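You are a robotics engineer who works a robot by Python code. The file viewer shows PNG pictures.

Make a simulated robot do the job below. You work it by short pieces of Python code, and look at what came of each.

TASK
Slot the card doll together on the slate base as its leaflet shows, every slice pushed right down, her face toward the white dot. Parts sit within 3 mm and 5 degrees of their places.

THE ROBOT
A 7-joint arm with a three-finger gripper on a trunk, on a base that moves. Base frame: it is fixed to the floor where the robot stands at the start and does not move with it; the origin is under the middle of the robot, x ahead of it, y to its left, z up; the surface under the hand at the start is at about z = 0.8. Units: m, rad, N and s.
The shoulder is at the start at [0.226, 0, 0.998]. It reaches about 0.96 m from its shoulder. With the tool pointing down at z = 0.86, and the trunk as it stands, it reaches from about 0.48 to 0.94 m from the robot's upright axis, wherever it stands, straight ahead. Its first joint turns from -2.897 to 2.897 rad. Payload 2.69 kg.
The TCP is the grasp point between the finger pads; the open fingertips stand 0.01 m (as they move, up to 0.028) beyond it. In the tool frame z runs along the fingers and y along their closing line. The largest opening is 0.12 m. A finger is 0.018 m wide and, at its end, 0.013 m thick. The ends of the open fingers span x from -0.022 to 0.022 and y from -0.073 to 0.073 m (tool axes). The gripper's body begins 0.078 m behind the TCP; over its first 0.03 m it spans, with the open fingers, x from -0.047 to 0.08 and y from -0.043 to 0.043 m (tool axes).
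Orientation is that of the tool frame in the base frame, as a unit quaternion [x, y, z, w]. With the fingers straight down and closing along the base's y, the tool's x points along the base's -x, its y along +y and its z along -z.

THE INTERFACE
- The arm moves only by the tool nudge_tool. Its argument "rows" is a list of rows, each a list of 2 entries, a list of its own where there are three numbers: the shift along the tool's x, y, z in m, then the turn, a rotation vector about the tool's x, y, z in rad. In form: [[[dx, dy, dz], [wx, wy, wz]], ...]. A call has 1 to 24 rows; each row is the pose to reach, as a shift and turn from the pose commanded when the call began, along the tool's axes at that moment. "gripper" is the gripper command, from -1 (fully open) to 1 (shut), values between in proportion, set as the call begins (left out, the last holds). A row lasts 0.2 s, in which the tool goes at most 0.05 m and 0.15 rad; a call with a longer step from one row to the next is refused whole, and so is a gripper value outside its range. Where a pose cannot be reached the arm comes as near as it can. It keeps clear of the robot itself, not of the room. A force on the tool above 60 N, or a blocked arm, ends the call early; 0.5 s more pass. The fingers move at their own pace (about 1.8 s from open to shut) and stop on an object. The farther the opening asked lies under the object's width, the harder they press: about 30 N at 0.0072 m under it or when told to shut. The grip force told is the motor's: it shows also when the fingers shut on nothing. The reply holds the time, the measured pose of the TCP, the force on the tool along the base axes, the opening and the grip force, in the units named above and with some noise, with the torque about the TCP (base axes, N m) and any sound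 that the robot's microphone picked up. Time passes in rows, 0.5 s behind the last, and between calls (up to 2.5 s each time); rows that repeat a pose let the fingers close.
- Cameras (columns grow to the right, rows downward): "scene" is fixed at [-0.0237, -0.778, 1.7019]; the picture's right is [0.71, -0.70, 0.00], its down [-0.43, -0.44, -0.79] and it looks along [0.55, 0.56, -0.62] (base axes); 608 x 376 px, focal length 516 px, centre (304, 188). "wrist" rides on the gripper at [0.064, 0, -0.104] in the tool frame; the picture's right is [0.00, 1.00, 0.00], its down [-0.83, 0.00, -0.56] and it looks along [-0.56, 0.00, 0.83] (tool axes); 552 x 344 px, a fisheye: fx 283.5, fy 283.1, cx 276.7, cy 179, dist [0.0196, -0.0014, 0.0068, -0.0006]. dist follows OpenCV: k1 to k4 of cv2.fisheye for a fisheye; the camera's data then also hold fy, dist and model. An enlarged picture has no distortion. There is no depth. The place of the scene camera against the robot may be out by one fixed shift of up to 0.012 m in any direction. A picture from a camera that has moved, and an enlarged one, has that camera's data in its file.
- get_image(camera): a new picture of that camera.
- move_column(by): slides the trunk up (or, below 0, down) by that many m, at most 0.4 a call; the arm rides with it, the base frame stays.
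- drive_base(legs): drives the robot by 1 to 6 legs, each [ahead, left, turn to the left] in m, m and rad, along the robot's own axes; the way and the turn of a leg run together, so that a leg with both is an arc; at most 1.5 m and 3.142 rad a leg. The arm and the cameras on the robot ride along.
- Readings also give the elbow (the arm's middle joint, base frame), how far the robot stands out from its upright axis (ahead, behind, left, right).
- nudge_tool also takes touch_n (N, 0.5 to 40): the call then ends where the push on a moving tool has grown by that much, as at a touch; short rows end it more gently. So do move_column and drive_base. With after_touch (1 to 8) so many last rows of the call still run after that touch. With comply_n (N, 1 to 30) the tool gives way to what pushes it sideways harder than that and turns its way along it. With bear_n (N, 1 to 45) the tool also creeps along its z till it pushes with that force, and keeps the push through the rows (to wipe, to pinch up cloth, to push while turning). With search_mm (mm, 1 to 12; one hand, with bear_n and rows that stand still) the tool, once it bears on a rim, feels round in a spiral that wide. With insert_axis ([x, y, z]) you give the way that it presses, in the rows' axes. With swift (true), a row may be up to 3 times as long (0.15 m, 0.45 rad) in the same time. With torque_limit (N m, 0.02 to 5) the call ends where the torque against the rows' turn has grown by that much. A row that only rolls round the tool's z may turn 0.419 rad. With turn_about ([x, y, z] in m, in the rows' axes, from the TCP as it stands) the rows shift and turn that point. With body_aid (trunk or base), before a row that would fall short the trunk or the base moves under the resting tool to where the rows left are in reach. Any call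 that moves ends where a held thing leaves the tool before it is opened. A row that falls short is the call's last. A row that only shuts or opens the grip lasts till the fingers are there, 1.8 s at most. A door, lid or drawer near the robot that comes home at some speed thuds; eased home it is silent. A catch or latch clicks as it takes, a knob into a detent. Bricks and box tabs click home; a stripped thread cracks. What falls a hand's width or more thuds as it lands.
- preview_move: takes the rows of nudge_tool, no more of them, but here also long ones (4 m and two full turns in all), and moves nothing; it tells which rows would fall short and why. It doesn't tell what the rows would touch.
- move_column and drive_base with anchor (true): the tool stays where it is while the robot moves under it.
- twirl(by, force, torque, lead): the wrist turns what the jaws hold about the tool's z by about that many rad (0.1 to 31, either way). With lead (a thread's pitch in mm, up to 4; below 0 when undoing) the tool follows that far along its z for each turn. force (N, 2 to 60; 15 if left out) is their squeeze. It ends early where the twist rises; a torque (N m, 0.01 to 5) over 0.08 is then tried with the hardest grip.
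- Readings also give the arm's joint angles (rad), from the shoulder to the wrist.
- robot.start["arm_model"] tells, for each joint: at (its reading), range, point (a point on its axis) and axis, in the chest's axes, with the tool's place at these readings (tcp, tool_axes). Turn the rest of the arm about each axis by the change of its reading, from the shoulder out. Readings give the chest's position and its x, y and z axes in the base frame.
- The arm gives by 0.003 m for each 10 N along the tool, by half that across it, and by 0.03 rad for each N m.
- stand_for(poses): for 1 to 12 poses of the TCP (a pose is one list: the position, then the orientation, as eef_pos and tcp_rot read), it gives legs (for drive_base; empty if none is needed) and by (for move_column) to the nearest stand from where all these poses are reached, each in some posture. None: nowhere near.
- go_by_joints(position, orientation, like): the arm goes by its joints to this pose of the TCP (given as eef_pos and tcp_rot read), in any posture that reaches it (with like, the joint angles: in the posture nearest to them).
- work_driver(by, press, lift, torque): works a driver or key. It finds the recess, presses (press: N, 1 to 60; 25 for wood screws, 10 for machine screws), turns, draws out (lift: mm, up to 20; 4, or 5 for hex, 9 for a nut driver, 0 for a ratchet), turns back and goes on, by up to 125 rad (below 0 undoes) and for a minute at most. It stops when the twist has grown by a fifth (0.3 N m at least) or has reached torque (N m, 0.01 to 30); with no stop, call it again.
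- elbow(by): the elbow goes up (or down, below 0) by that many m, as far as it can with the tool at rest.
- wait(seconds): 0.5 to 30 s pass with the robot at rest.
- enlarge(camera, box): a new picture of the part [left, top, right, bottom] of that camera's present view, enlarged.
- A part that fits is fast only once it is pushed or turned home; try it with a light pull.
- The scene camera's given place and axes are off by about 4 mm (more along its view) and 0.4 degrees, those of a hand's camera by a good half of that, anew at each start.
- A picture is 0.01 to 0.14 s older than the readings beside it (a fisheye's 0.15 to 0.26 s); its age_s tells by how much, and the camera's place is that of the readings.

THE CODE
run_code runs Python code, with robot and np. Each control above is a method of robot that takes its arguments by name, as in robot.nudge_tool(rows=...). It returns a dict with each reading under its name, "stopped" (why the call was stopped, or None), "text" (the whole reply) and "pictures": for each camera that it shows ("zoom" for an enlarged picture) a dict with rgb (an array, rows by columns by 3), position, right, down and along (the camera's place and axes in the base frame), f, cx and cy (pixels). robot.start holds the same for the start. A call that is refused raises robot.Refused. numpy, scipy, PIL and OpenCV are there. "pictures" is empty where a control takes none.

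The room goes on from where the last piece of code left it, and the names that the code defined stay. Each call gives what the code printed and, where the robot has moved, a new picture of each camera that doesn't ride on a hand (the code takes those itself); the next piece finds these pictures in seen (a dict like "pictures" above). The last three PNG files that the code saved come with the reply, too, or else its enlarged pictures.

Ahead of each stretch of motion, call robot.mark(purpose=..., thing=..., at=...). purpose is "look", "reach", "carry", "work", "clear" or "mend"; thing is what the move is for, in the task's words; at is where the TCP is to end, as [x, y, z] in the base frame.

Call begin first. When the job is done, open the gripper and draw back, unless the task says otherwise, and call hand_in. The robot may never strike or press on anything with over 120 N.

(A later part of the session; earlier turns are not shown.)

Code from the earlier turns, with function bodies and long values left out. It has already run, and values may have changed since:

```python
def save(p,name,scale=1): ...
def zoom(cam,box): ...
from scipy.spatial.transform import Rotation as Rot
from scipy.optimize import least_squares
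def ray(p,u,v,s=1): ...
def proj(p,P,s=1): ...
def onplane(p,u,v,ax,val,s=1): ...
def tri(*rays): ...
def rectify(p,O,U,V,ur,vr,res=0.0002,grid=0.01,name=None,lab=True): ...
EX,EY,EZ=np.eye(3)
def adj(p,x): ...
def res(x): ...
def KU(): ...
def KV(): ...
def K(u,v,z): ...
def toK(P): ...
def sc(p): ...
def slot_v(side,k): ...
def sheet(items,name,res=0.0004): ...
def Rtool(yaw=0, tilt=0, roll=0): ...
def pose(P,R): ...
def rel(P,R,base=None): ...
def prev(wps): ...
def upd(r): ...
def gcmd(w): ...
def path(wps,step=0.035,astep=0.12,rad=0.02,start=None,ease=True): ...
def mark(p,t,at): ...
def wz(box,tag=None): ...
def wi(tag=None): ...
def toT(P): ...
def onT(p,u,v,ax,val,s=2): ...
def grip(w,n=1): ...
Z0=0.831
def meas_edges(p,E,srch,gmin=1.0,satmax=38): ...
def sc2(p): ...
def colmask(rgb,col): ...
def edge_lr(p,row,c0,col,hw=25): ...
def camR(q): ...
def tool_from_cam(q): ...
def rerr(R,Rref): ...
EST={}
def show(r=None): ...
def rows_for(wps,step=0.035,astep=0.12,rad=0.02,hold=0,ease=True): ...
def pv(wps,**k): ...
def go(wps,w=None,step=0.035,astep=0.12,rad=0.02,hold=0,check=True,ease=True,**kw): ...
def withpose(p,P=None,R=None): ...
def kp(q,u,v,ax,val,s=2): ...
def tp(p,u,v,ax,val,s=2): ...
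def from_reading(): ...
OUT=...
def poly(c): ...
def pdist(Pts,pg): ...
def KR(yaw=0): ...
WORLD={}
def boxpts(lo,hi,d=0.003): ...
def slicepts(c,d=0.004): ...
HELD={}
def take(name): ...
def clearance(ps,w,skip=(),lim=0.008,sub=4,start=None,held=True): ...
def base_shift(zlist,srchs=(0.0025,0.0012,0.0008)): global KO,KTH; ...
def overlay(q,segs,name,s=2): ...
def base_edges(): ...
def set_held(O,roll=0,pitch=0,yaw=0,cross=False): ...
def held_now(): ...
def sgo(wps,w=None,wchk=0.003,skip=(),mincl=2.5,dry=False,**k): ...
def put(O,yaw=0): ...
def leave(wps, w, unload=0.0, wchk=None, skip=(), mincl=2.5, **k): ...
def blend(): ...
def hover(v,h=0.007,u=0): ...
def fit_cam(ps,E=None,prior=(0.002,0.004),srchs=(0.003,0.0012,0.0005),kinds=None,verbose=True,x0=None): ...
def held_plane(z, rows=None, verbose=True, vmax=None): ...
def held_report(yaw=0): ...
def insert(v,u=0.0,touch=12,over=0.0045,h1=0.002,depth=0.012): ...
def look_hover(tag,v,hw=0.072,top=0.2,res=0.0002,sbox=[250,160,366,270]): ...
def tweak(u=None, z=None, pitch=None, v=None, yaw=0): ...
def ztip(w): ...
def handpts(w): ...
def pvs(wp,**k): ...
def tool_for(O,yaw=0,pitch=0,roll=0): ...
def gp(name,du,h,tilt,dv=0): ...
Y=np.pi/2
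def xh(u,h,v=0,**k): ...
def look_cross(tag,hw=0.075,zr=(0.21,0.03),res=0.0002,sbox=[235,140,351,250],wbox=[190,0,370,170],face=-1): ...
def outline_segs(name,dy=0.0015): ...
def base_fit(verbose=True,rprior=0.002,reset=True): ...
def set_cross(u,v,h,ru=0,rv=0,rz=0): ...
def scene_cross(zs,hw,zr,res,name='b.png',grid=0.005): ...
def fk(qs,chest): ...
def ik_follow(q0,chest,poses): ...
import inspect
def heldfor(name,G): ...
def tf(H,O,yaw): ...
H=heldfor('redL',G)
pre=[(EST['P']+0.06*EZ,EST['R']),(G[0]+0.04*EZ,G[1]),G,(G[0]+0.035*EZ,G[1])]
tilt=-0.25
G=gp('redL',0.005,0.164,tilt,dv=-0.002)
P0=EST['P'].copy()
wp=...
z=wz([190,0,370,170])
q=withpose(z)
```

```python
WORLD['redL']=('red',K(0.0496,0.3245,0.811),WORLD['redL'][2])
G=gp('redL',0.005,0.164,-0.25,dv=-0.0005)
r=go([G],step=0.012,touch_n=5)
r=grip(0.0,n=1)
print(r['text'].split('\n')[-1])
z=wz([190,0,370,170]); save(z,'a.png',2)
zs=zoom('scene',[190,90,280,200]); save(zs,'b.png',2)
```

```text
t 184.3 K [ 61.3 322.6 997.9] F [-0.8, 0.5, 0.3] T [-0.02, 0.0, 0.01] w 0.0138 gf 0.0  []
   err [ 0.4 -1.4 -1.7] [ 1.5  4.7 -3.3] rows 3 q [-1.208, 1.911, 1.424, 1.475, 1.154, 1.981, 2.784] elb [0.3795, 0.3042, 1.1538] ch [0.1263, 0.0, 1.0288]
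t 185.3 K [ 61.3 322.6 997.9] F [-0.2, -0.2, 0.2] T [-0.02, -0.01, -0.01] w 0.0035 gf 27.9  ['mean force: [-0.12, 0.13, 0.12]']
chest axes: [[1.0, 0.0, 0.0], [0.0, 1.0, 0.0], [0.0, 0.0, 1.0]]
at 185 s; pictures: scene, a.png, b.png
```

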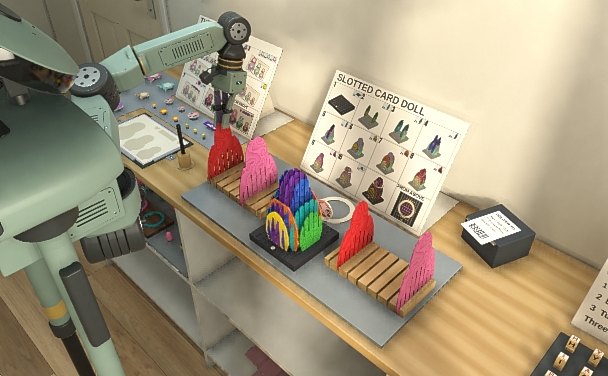

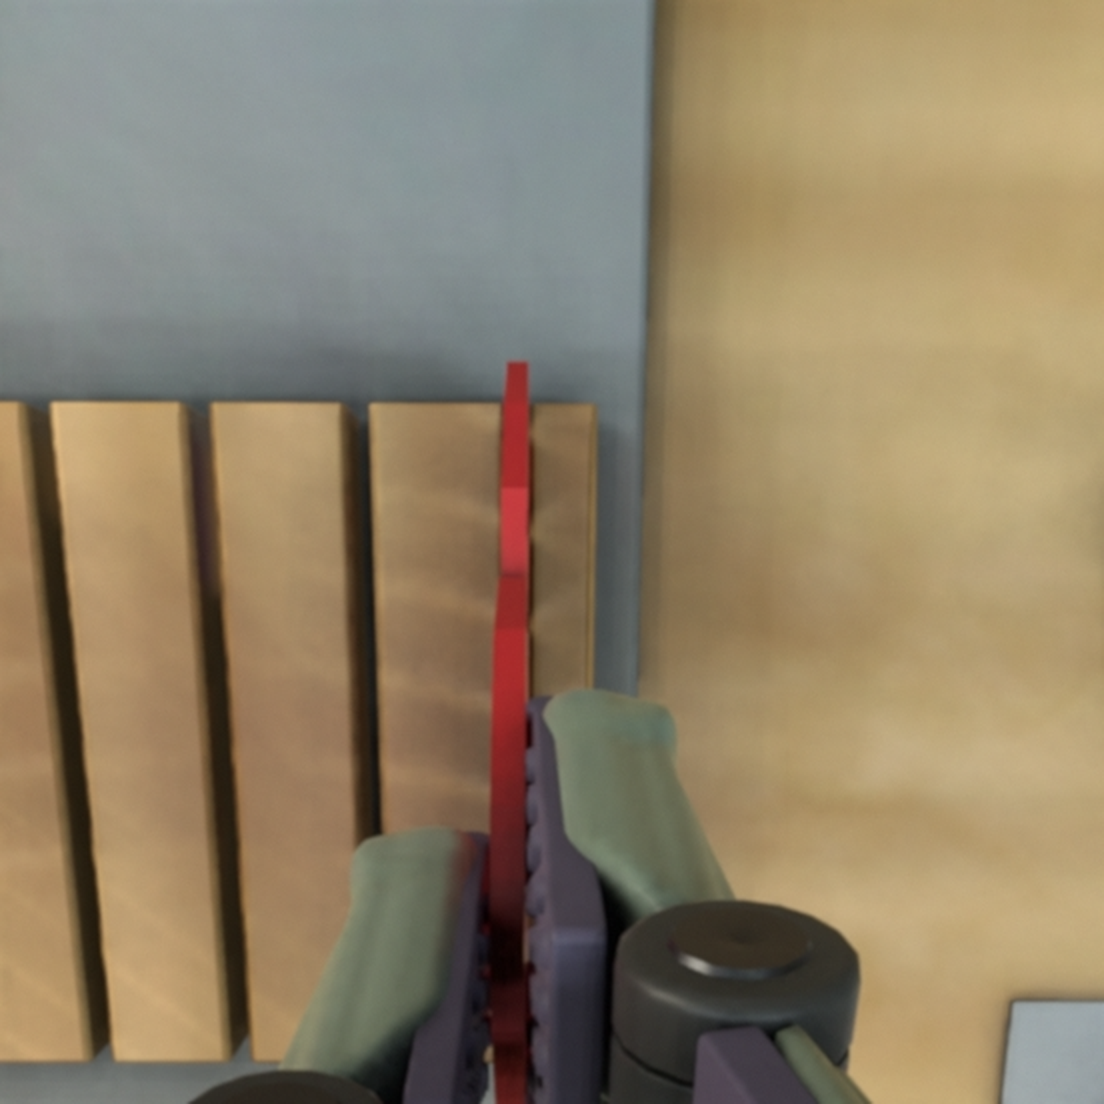

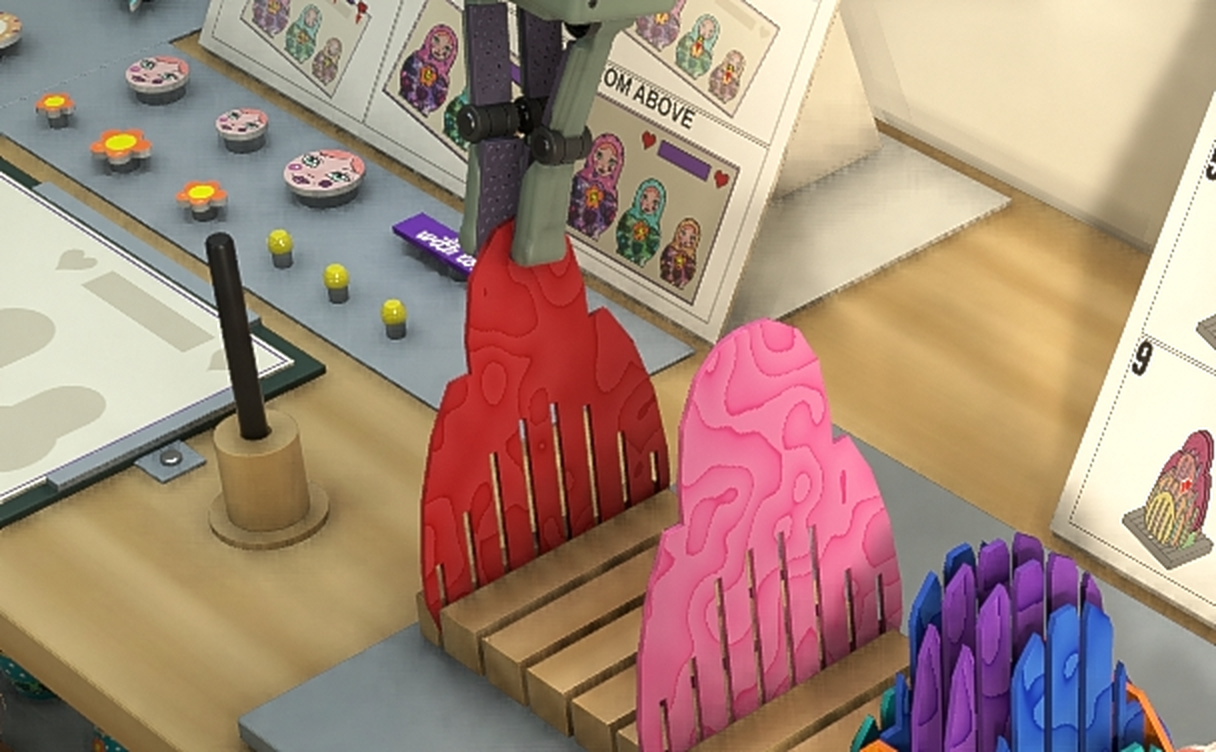

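```python
take('redL'); HELD['o'][1]=0
O=K(*held_now()); k=held_now()
T=lambda u,v,z,yaw,r=0.02: tool_for(K(u,v,z),yaw)+(r,)
wp=[T(k[0],k[1],0.852,0,0.008),T(0.105,0.318,0.885,0.65,0.03),T(0.148,0.265,0.93,1.35,0.03),T(0.145,0.18,0.99,Y,0.03),T(0.115,0.10,1.03,Y,0.03),T(0.06,0.025,1.032,Y,0.02),T(0.026,0.0,Z0+0.194,Y)]
ps,_=rows_for(wp,step=0.035,astep=0.12); print(len(ps)); print(clearance(ps,0.003,skip=(('held','rackL'),('held','mat')),lim=0.025))
print(pvs(wp,step=0.035,astep=0.12))
```

```text
23
{('held', 'purpleL'): (11.9, 23.0), ('held', 'purpleR'): (11.9, 23.0), ('held', 'blueR'): (22.6, 23.0), ('held', 'blueL'): (22.6, 23.0)}
('ok', 23)
at 185 s; pictures: scene
```

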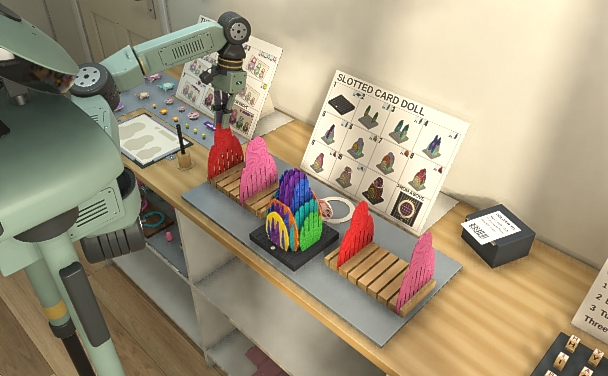

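```python
wp[0]=T(k[0],k[1],0.868,0,0.008); wp[1]=T(0.105,0.318,0.895,0.65,0.03); wp[2]=T(0.148,0.265,0.935,1.35,0.03)
mark('carry','left red slice',tool_for(K(0.024,0,Z0+0.026),Y)[0])
ps,_=rows_for(wp,step=0.037,astep=0.135); print(len(ps))
r=go(wp,step=0.037,astep=0.135,hold=min(3,24-len(ps)))
```

```text
22
t 190.2 K [  26.6    7.6 1210.9] F [-0.7, -0.7, 0.4] T [0.02, -0.02, -0.02] w 0.0035 gf 27.5  ['mean force: [-0.42, -0.09, 0.05]']
   err [ 0.6 -3.7 -2.7] [ 3.2  1.9 -0.7] rows 24 q [-0.82, 2.115, 0.972, 1.475, 0.845, 1.916, 0.494] elb [0.4506, 0.1985, 1.2343] ch [0.1262, 0.0, 1.029]
at 190 s; pictures: scene
```

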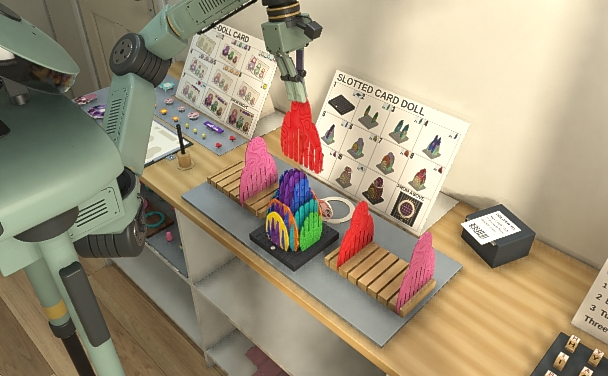

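```python
save(wi(),'c.png',2)
z=wz([190,0,370,170]); save(z,'a.png',2)
zs=zoom('scene',[240,60,350,230]); save(zs,'b.png',2)
```

```text
at 190 s; pictures: c.png, a.png, b.png
```

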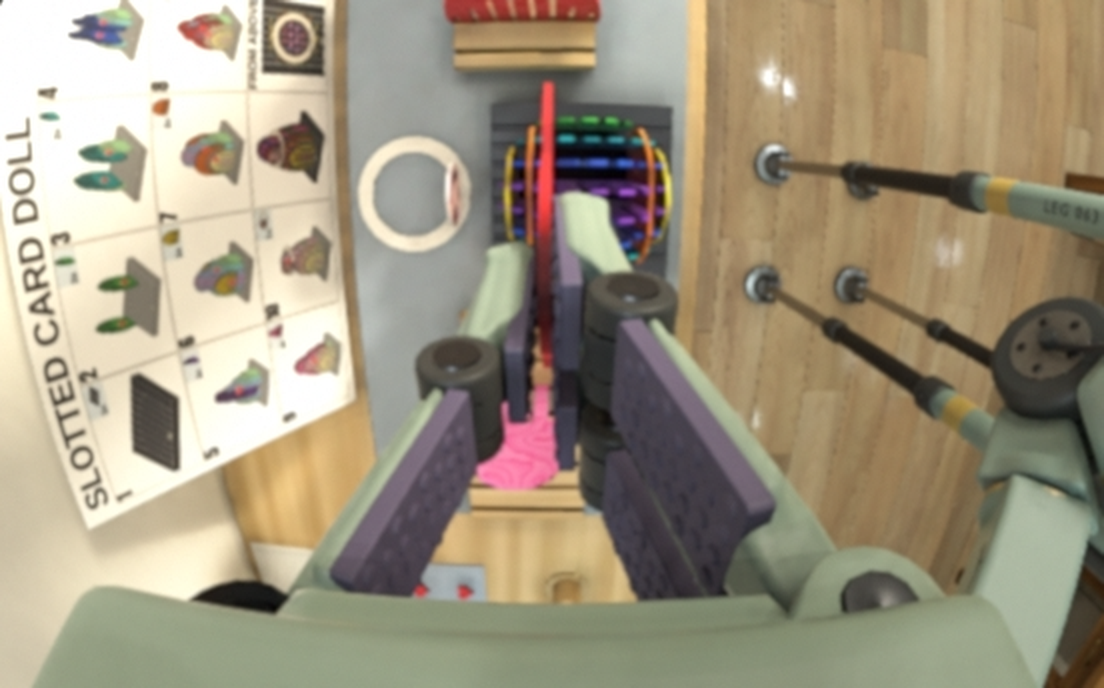

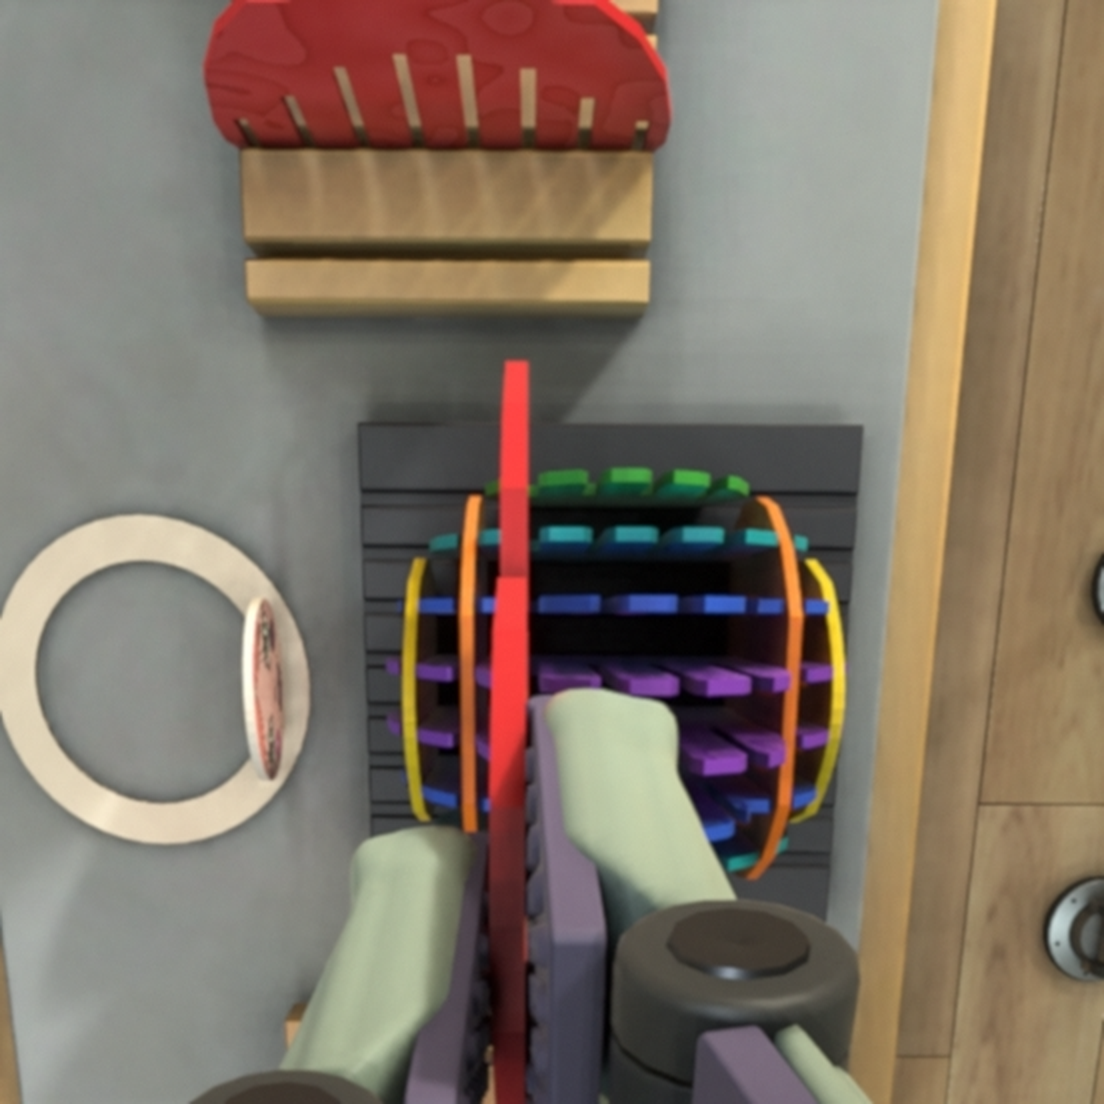

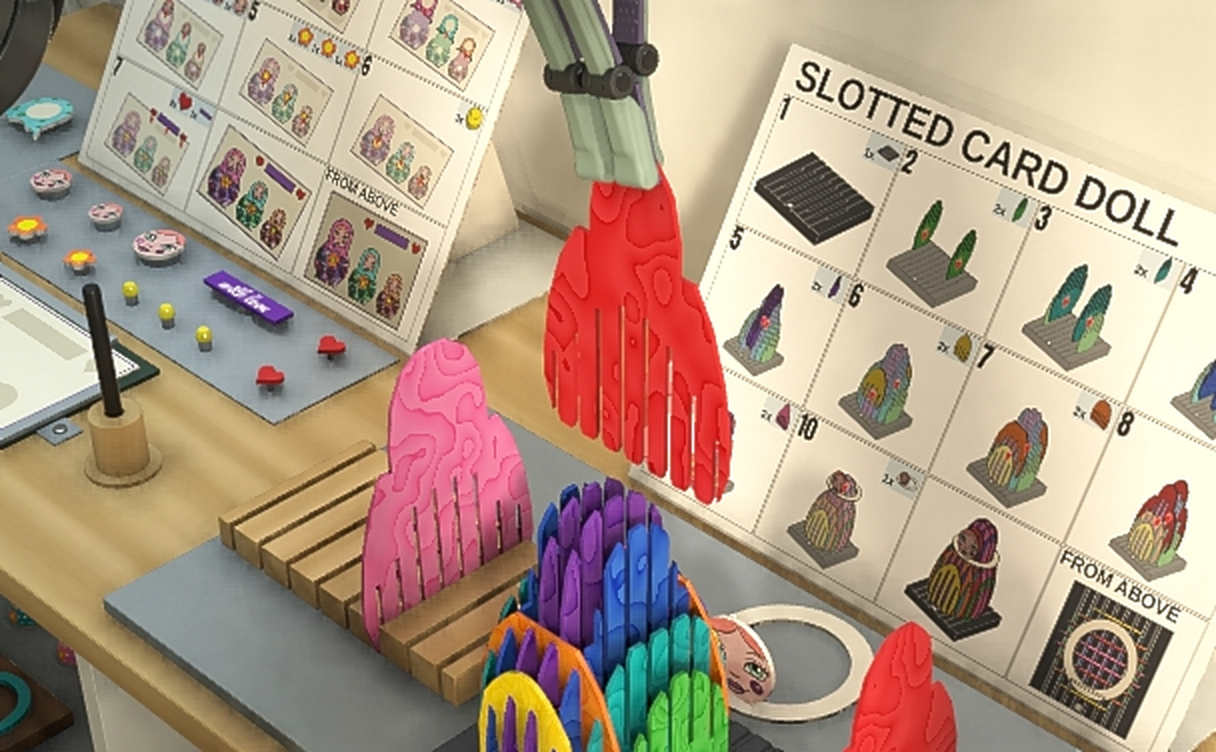

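```python
print('cmd',(toK(EST['P'])*1000).round(1)); Ecmd=dict(EST)
P,R=base_fit(); print('vis',(toK(P)*1000).round(1),rerr(R,Ecmd['R']))
EST['P'],EST['R']=P,R
held_report(Y)
z=wz([215,45,335,165]); q=withpose(z); save(z,'a.png',2)
zs=zoom('scene',[270,90,340,190]); scene_cross(zs,0.075,(0.385,0.16),0.00018)
def edge_u(q,rows,hs,colr=(330,620),ch=0):
    im=q['rgb'].astype(float); out=[]
    for row in rows:
        l=im[row//2-1:row//2+2].mean(0); red=(l[:,0]-l[:,1])/(l[:,0]+20)
        c0,c1=colr[0]//2,colr[1]//2; m=red[c0:c1]>0.5
        out.append((row,np.nonzero(m)[0]+c0))
    return out
print(q['rgb'].shape)
```

```text
cmd [  26.    11.3 1213.6]
fit [ 1.2  0.4 -3.2  0.6 -0.7 -0.2] {'ch': (10, -0.0, 0.02), 'fb': (17, -0.03, 0.04), 'side': (15, 0.03, 0.04)}
vis [  27.3   11.8 1210.4] [ 3.2 -1.  -1.1]
held bottom [  27.51    1.09 1021.76] rot(u,v,z) [ 3.2 -1.  -1.1]
(552, 552, 3)
at 190 s; pictures: a.png, b.png
```

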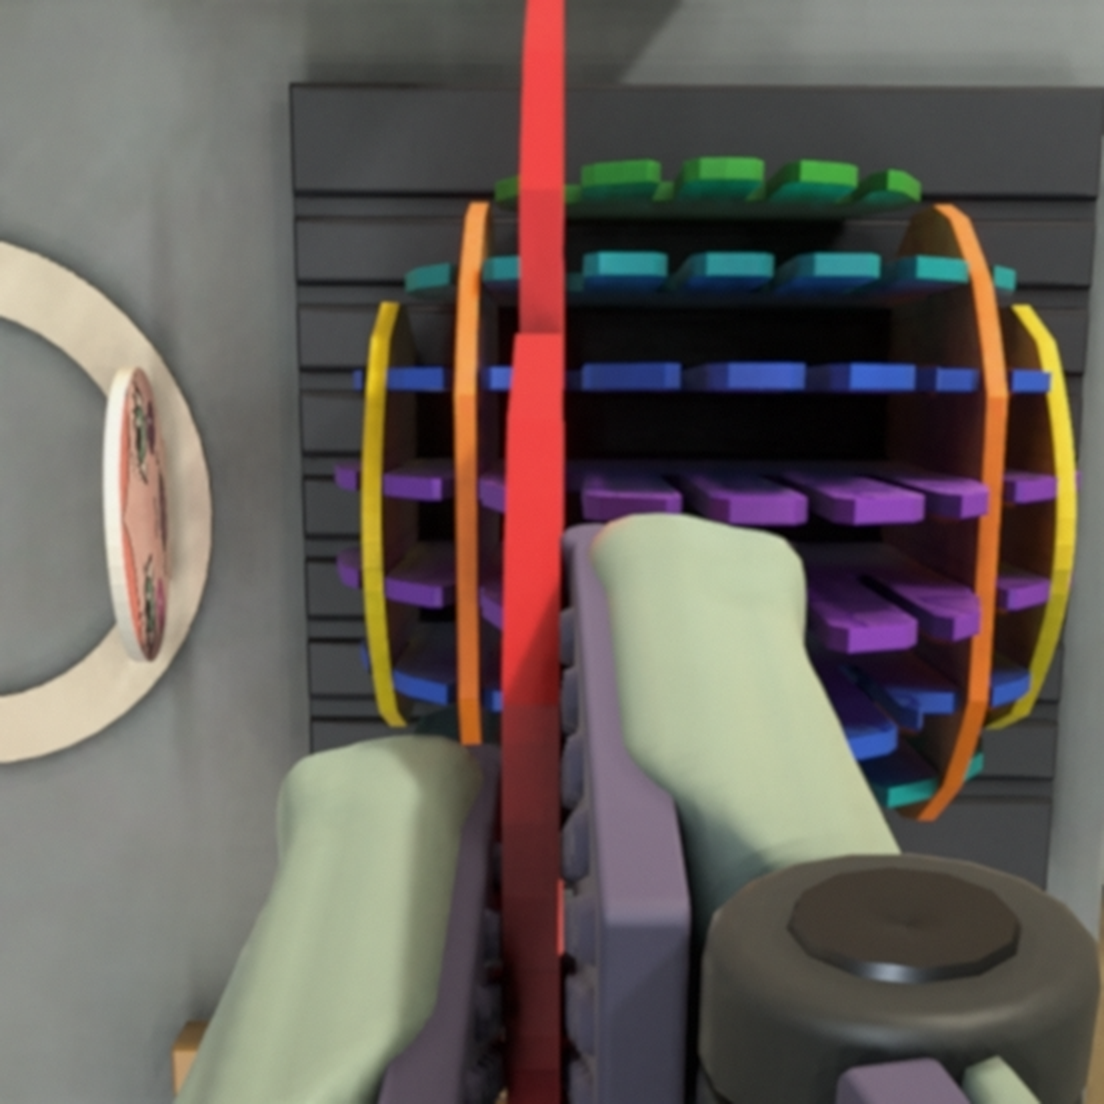

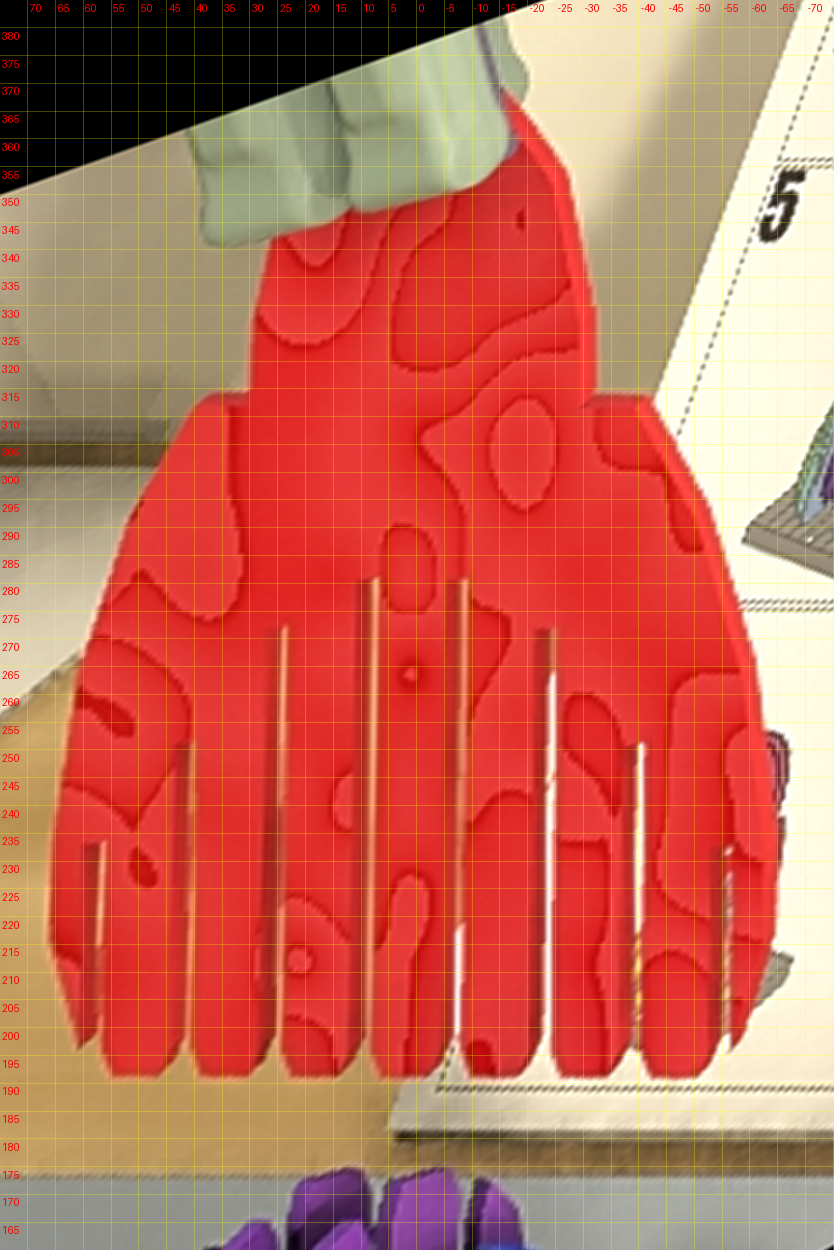

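```python
OUT['red']=[[57,0],[60,6],[64.5,25],[64.5,42],[60.5,71],[52.5,101],[45,114],[39,122],[29.5,122],[29.5,136],[26,162],[18,173],[6,178]]
def redness(im,c):
    im=im.astype(float); return (im[...,0]-im[...,1])/(im[...,0]+20)
def half(x,y,i0,i1):
    # crossing between index i0 (inside level) and i1
    lev=(y[i0]+y[i1])/2; st=1 if i1>i0 else -1
    for i in range(i0,i1,st):
        if (y[i]-lev)*(y[i+st]-lev)<=0: return x[i]+(x[i+st]-x[i])*(lev-y[i])/(y[i+st]-y[i]+1e-9)
    return np.nan
def fit_held(zs,zw,tops,thr=0.5,rows=(185,548),verbose=True,legs=(-48,-32,-16,0,16,32,48)):
    ps=sc2(zs); qw=withpose(zw); c=HELD['c']
    Rs=EST['R']@HELD['R']; O=EST['P']+EST['R']@HELD['o']
    for it in range(2):
        obs=[]
        Of=O+0.0015*Rs[:,1]
        im,xs,hs=rectify(ps,Of,Rs[:,0],Rs[:,2],(0.072,-0.072),(0.11,-0.012),res=0.0001)
        xs=xs*1000; hs=hs*1000; imf=im.astype(float)
        for sv,top in tops.items():
            for sg in(-1,1):
                v0=sg*sv
                for h0 in np.arange(12,top-14,12):
                    m=(hs>h0)&(hs<h0+12); w=abs(xs-v0)<6.0
                    pr=np.median(imf[m][:,w],axis=0); x=xs[w]
                    face=np.median(np.r_[pr[:12],pr[-12:]],axis=0)
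                    br=pr[:,0]-face[0]; gg=pr[:,1]-face[1]
                    ig=np.argmax(gg)
                    if gg[ig]<25 or ig<25 or ig>len(x)-15: continue
                    iw=np.argmin(br[:ig])
                    if iw<10: continue
                    e1=half(x,br,iw,max(iw-12,0)); e2=half(x,gg,ig,min(ig+14,len(x)-1))
                    if np.isfinite(e1+e2) and 2.5<e1-e2<5.5:
                        Pm=Of+Rs[:,0]*(e1+e2)/2e3+Rs[:,2]*(h0+6)*1e-3; obs.append(('s',v0,Pm))
        rd=redness(im,c)
        for v0 in legs:
            w=abs(xs-v0)<2.5; m=abs(hs)<7; pr=np.median(rd[m][:,w],axis=1); h=hs[m]
            e=half(h,pr,5,len(h)-6)
            if np.isfinite(e) and pr[5]-pr[-6]>0.15: obs.append(('b',0,Of+Rs[:,0]*v0*1e-3+Rs[:,2]*e*1e-3))
        # wrist
        rw=redness(qw['rgb'],c); pg=poly(c); wobs=[]
        for row in range(rows[0],rows[1],6):
            l=rw[row-1:row+2].mean(0); cc=256+np.argmax(l[246:270])-10
            if l[cc]<thr: continue
            xs_=np.arange(len(l))+0.5
            a=cc; 
            while l[a]>l[cc]*0.45 and a>230: a-=1
            b=cc
            while l[b]>l[cc]*0.45 and b<285: b+=1
            g=qw['rgb'][row-1:row+2,:,0].astype(float).mean(0)-qw['rgb'][row-1:row+2,:,1].astype(float).mean(0)
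            e1=half(xs_,g,min(a+3,cc),a-2); e2=half(xs_,g,max(b-3,cc),b+2)
            if not np.isfinite(e1+e2): continue
            o,d=ray(qw,(e1+e2)/2,row+0.5); ol=Rs.T@(o-O); dl=Rs.T@d; tb=None
            for i in range(len(pg)):
                A,B=pg[i],pg[(i+1)%len(pg)]; M=np.array([[dl[0],A[0]-B[0]],[dl[2],A[1]-B[1]]])
                if abs(np.linalg.det(M))<1e-9: continue
                t,s=np.linalg.solve(M,A-ol[[0,2]])
                if 0<=s<=1 and t>0 and (tb is None or t<tb): tb=t
            if tb is None: continue
            wd=(e2-e1)/qw['f']*tb*(d@qw['along'])
            if 0.0025<wd<0.0036: wobs.append((o+tb*d,wd))
        cam=np.array(ps['position'])
        def res(x):
            R=Rot.from_rotvec(x[3:]).as_matrix()@Rs; Oo=O+x[:3]; out=[]
            for k,v0,Pm in obs:
                d=Pm-cam; t=((Oo+0.0015*R[:,1]-cam)@R[:,1])/(d@R[:,1]); l=R.T@(cam+t*d-Oo)
                out.append((l[0]-v0*1e-3)/0.00015 if k=='s' else l[2]/0.00015)
            for Pw,_ in wobs: out.append((R.T@(Pw-Oo))[1]/0.0001)
            return np.array(out)
        s=least_squares(res,np.zeros(6),loss='cauchy',x_scale=1e-3)
        Rs=Rot.from_rotvec(s.x[3:]).as_matrix()@Rs; O=O+s.x[:3]
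        if verbose:
            kk=np.array([o[0] for o in obs]+['w']*len(wobs)); sd=np.sqrt(np.diag(np.linalg.inv(s.jac.T@s.jac)))
            print('bottom',(toK(O)*1000-[0,0,831]).round(2),'rot',rerr(Rs,KR(Y)),{k:(int((kk==k).sum()),round(float(np.median(abs(s.fun[kk==k]))),2)) for k in 'sbw'},'sd',(sd*1000).round(2))
    if verbose: print([((toK(p)*1000-[0,0,831]).round(1).tolist()) for p,_ in wobs[::4]])
    return O,Rs
zw=wz([190,0,370,170]); zs=zoom('scene',[270,100,335,180])
O,Rs=fit_held(zs,zw,{8:90,24:81,40:60,56:42})
q=withpose(zw)
print('orange back',kp(q,467,620,2,Z0+0.1205),kp(q,467,780,2,Z0+0.1205),'front',kp(q,795,620,2,Z0+0.1205),kp(q,789,790,2,Z0+0.1205))
save(zw,'a.png',2)
```

```text
bottom [ 26.08   0.23 192.53] rot [10.4  5.8  6.6] {'s': (3, 0.09), 'b': (7, 0.11), 'w': (29, 0.3)} sd [0.22 0.16 0.23 2.07 1.33 1.66]
bottom [ 26.19   0.24 192.43] rot [8.5 5.  4.7] {'s': (2, 0.17), 'b': (7, 0.1), 'w': (33, 0.33)} sd [0.28 0.21 0.29 2.68 1.72 2.07]
[[26.9, -52.2, 295.0], [27.1, -45.5, 306.6], [27.0, -39.8, 314.1], [26.9, -32.1, 314.2], [26.9, -26.5, 355.6], [27.2, -16.7, 366.5], [27.1, -9.1, 369.8], [27.0, 13.0, 367.1], [27.0, 19.4, 361.8]]
orange back [ 40.  -21.5 951.5] [ 40.4  16.5 951.5] front [-39.7 -22.  951.5] [-40.9  18.6 951.5]
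at 190 s; pictures: a.png
```

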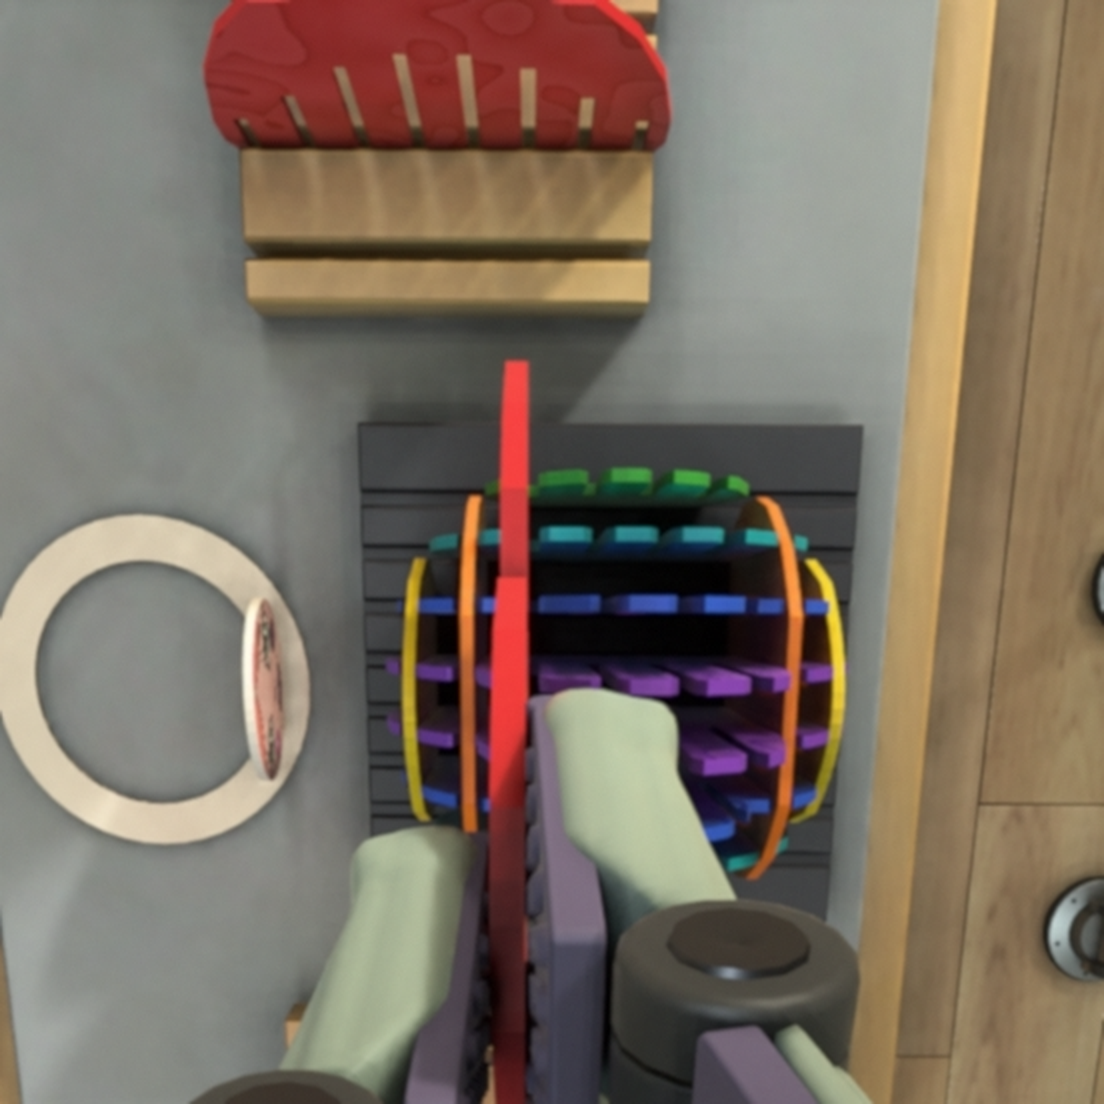

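```python
ps=sc2(zs); Of=O+0.0015*Rs[:,1]
im,xs,hs=rectify(ps,Of,Rs[:,0],Rs[:,2],(0.072,-0.072),(0.11,-0.012),res=0.00012,name='a.png',grid=0.008)
xs=xs*1000; hs=hs*1000
for v0 in (8,-24):
    m=(hs>24)&(hs<36); w=abs(xs-v0)<6
    pr=np.median(im[m][:,w].astype(float),axis=0)
    print(np.c_[xs[w],pr][::3].round(1).T)
```

```text
[[ 13.9  13.6  13.2  12.8  12.5  12.1  11.8  11.4  11.   10.7  10.3  10.    9.6   9.2   8.9   8.5   8.2   7.8   7.4   7.1   6.7   6.4   6.    5.6
    5.3   4.9   4.6   4.2   3.8   3.5   3.1   2.8   2.4   2. ]
 [227.  228.  228.  228.  228.  228.  228.  225.  219.  198.  177.  169.  168.  161.  154.  146.  174.  229.  253.  236.  217.  203.  205.  215.
  220.  217.5 212.5 212.  222.  230.5 231.  230.  230.  229. ]
 [ 50.   50.   49.   50.   48.   50.   52.   55.   55.   44.   32.   33.   38.   36.   40.   42.   83.  146.  165.  134.   92.   56.   40.   39.
   38.   34.   31.   29.5  46.   58.5  58.   58.   58.   57. ]
 [ 47.   47.   47.   47.   47.   48.5  50.   53.   53.   41.5  29.   29.   33.   29.   27.   21.   53.  109.  126.   98.   65.   38.   30.   34.
   36.   33.5  30.   28.   45.   56.   56.   55.   55.   54. ]]
[[-18.1 -18.5 -18.8 -19.2 -19.6 -19.9 -20.3 -20.6 -21.  -21.4 -21.7 -22.1 -22.4 -22.8 -23.2 -23.5 -23.9 -24.2 -24.6 -25.  -25.3 -25.7 -26.  -26.4
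  -26.8 -27.1 -27.5 -27.8 -28.2 -28.6 -28.9 -29.3 -29.6 -30. ]
 [227.  227.  227.  227.  227.  227.  227.  225.  222.  209.  195.  191.  186.  174.  163.  161.  196.  246.  255.  255.  224.5 196.5 200.  212.
  223.  229.  228.  228.  228.  227.  227.  227.5 228.  228. ]
 [ 49.   49.   50.   50.   50.   50.   51.   52.   53.   47.   39.   40.   43.   38.   45.   57.5 139.  235.5 255.  238.  152.5  71.   51.   45.
   48.5  49.   48.   48.   48.   47.   47.   47.   47.   46. ]
 [ 48.   49.   49.   49.   49.   49.   49.   51.   52.   45.   36.   37.   40.   34.   39.   49.5 128.  220.  255.  222.  141.   62.5  46.   42.
   47.   48.   47.   47.   47.   47.   46.   46.   46.   46. ]]
at 190 s; pictures: a.png
```

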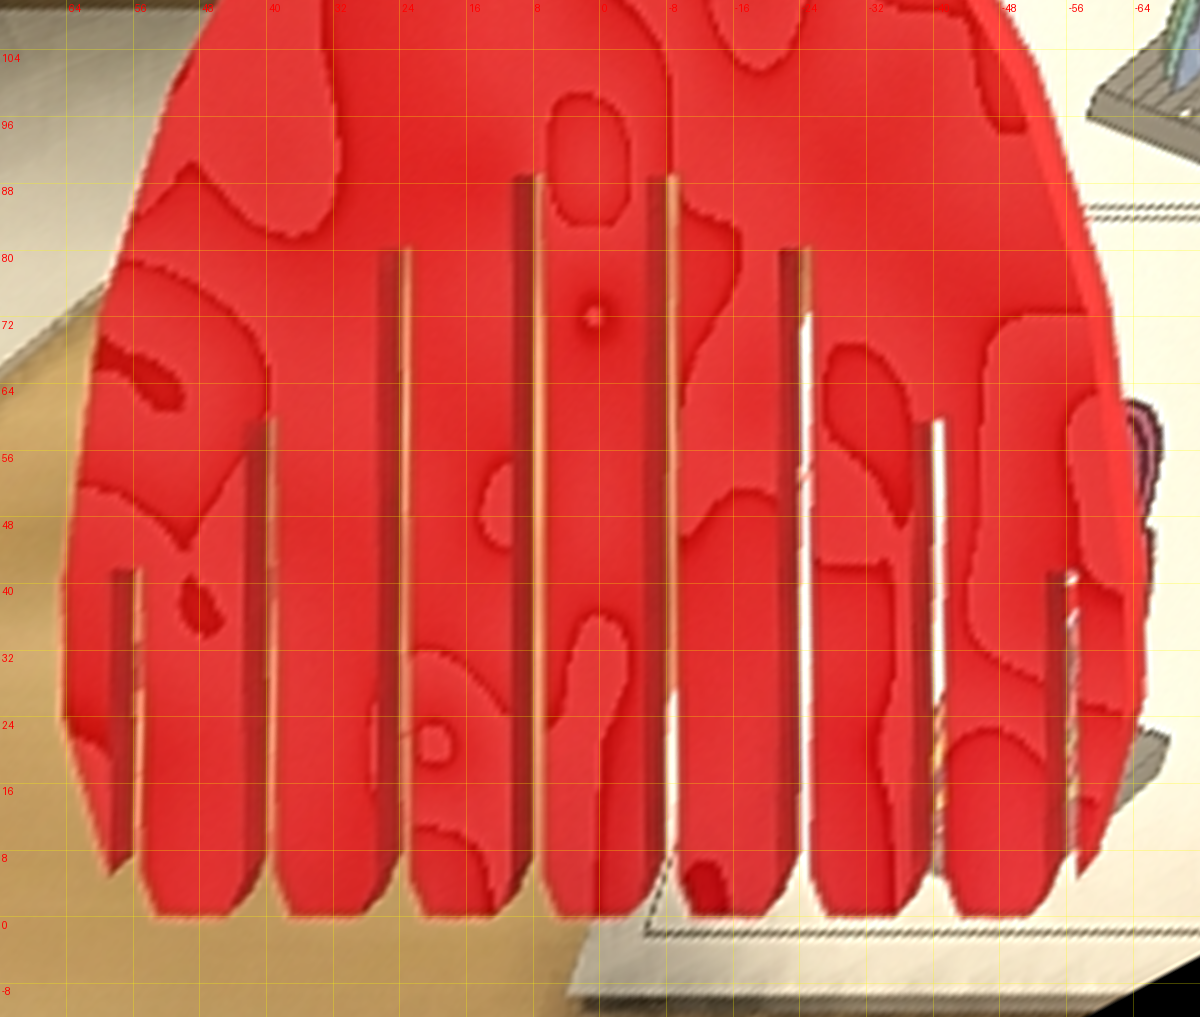

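```python
src=inspect.getsource(fit_held)
src=src.replace("iw=np.argmin(br[:ig])","iw=ig-22").replace("e1=half(x,br,iw,max(iw-12,0))","e1=half(x,br,iw,max(iw-22,0)) if br[iw]<-15 else np.nan")
exec(src); FH_SRC=src
O,Rs=fit_held(zs,zw,{8:90,24:81,40:60,56:42})
# where the standing slices are in the same wrist picture
q=withpose(wz([215,45,335,165]))
print('green',kp(q,620,171,2,Z0+0.101),'teal',kp(q,625,262,2,Z0+0.120),'blue',kp(q,630,376,2,Z0+0.176),'purpleR',kp(q,630,506,2,Z0+0.186),kp(q,770,513,2,Z0+0.188),'purpleL',kp(q,880,640,2,Z0+0.186))
print('slot u=8 purple',kp(q,681,500,2,Z0+0.186),kp(q,725,510,2,Z0+0.186),'tooth4 outer',kp(q,583,490,2,Z0+0.172))
```

```text
bottom [ 26.15   1.   192.47] rot [9.4 5.4 6.1] {'s': (32, 0.19), 'b': (7, 0.23), 'w': (29, 0.31)} sd [0.12 0.12 0.14 1.34 0.8  0.75]
bottom [ 26.11   0.96 192.5 ] rot [9.3 5.5 5.8] {'s': (32, 0.22), 'b': (7, 0.2), 'w': (30, 0.33)} sd [0.12 0.12 0.14 1.31 0.8  0.73]
[[26.9, -52.4, 293.0], [27.1, -45.7, 304.9], [27.0, -39.8, 313.1], [26.9, -32.1, 314.2], [27.0, -17.7, 365.7], [27.2, -11.9, 368.2], [27.1, -6.1, 370.4], [27.0, 16.8, 365.9]]
green [ 16.8 -55.1 932. ] teal [ 16.4 -41.3 951. ] blue [  16.9  -25.3 1007. ] purpleR [  17.    -9.9 1017. ] [  -0.6   -9.2 1019. ] purpleL [ -15.4    6.4 1017. ]
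slot u=8 purple [  10.5  -10.7 1017. ] [   5.    -9.5 1017. ] tooth4 outer [  22.8  -11.2 1003. ]
at 190 s; pictures: 621_zoom.png
```

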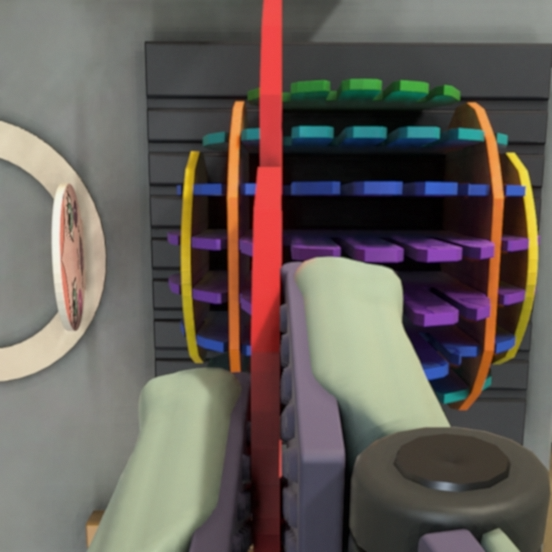

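```python
set_cross(0.0261,0.0005,0.1925,ru=0.0085,rv=0.0055,rz=0.0058)
wp=[xh(0.0245,0.186,-0.0003)+(0.002,),xh(0.0243,0.170,-0.0003)+(0.002,),xh(0.0241,0.027,-0.0003)]
ps,_=rows_for(wp,step=0.0085); print(len(ps),clearance(ps,0.003,held=False))
r=go(wp,step=0.0085,touch_n=3.5,hold=2)
held_report(Y)
save(wz([190,0,370,170]),'a.png',2)
zs=zoom('scene',[245,120,345,270]); save(zs,'b.png',2)
```

```text
21 {('finger', 'purpleL'): (1.5, 21.0), ('finger', 'blueL'): (7.0, 21.0), ('finger', 'purpleR'): (5.3, 21.0)}
t 197.4 K [  24.3    8.7 1046.4] F [0.0, 0.4, -0.6] T [0.04, -0.04, 0.02] w 0.0035 gf 27.5  ['mean force: [0.44, -0.08, -0.32]']
   err [-0.  -3.8  1.6] [ 1.5 -0.  -4.1] rows 23 q [-0.939, 1.864, 1.105, 1.906, 1.014, 1.656, 0.433] elb [0.4508, 0.2547, 1.1479] ch [0.1263, 0.0, 1.0289]
held bottom [ 24.1  -0.3 858. ] rot(u,v,z) [ 0. -0.  0.]
at 197 s; pictures: scene, a.png, b.png
```

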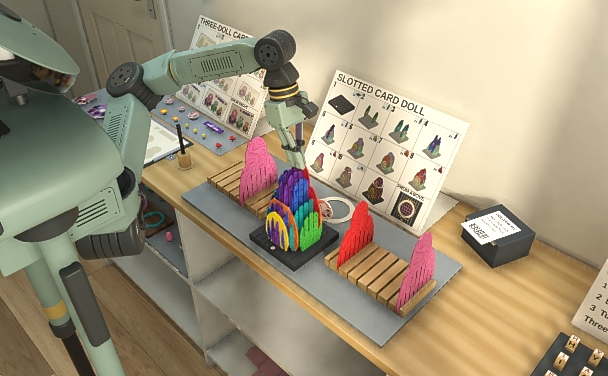

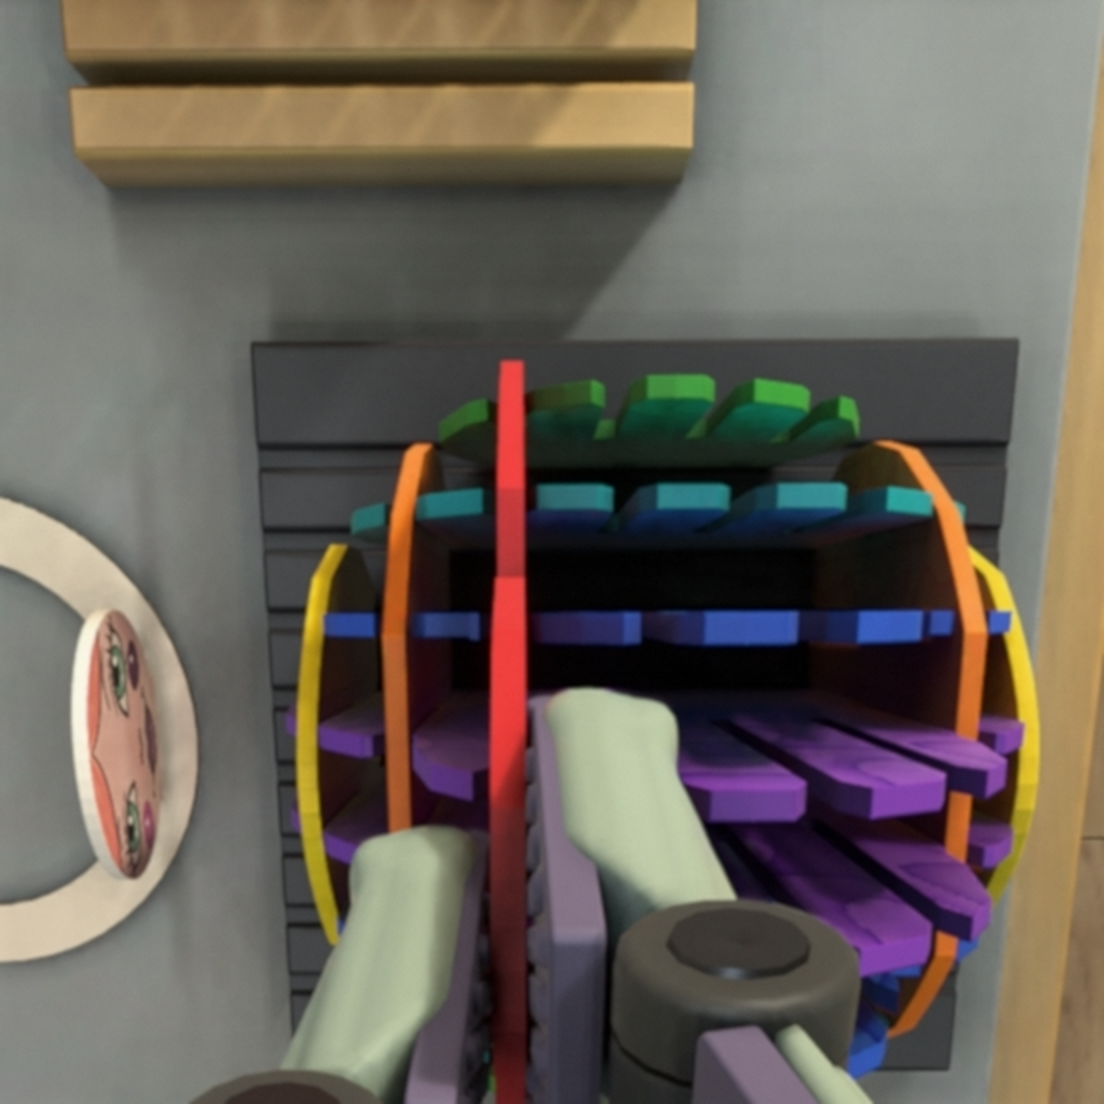

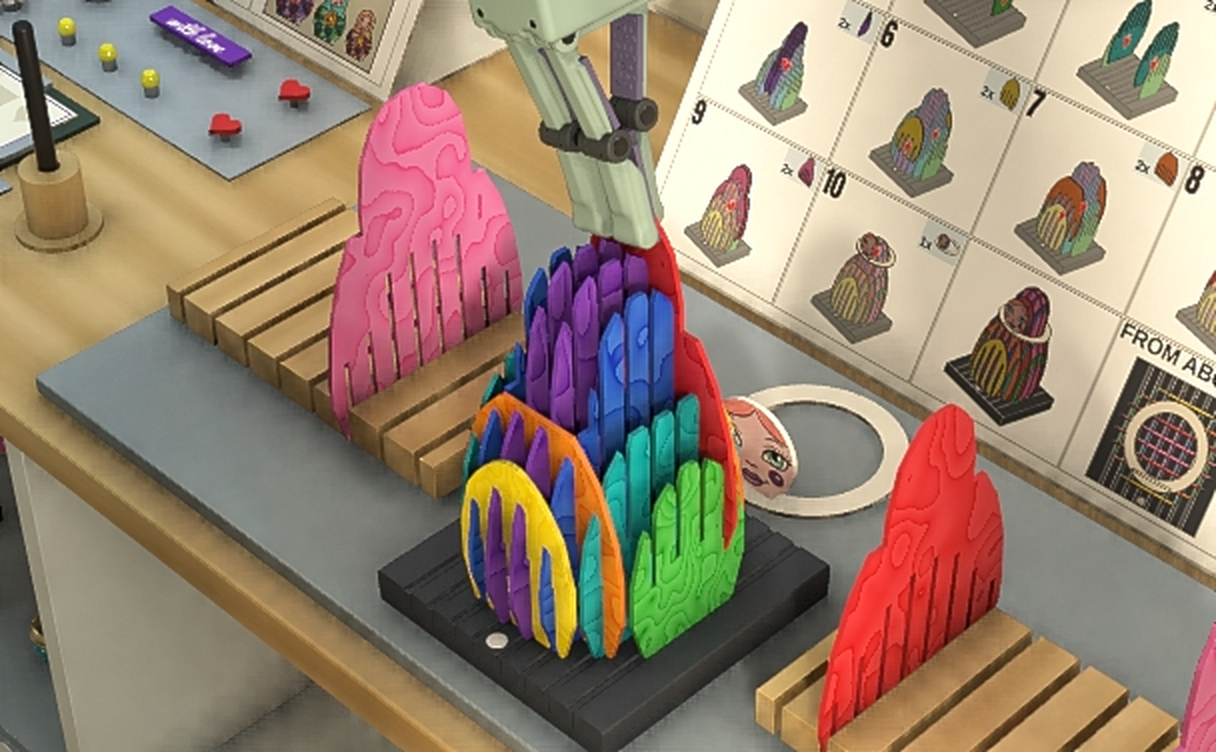

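```python
put(K(0.024,0,Z0),Y)
G=gp('redR',0.005,0.164,-0.25,dv=-0.003)
P0=EST['P'].copy()
wp=[(P0+0.024*EZ,EST['R'],0.012),(K(0.04,-0.07,1.072),Rtool(0.75,-0.25),0.03),(K(0.06,-0.145,1.05),Rtool(0.08,-0.25),0.02),(G[0]+0.022*EZ,G[1])]
mark('reach','right red slice',G[0])
r=leave(wp,0.014,step=0.04,astep=0.135,hold=3,mincl=1.0)
```

```text
clear {('finger', 'purpleL'): (2.6, 0.2), ('finger', 'purpleR'): (6.6, 0.2), ('finger', 'redR'): (6.7, 14.0)} rows 19
t 201.6 K [  61.3 -158.3 1022.4] F [-0.7, -0.5, -0.8] T [-0.02, -0.01, 0.0] w 0.0139 gf 0.0  ['mean force: [0.34, -0.3, -0.43]']
   err [ 0.2 -3.7  0.8] [-4.   0.7  1.4] q [-0.244, 1.899, 1.375, 1.344, 1.038, 1.911, 1.887] elb [0.5629, 0.0508, 1.149]
at 202 s; pictures: scene
```

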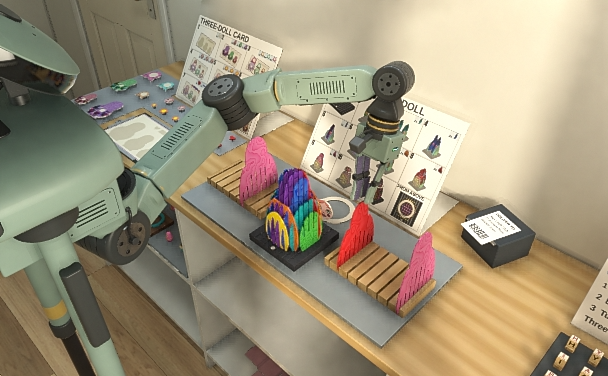

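```python
z=wz([190,0,370,170]); save(z,'a.png',2)
zs=zoom('scene',[245,160,345,270]); q=sc2(zs)
overlay(q,outline_segs('redL',0.0015),'b.png')
```

```text
at 202 s; pictures: a.png, b.png
```

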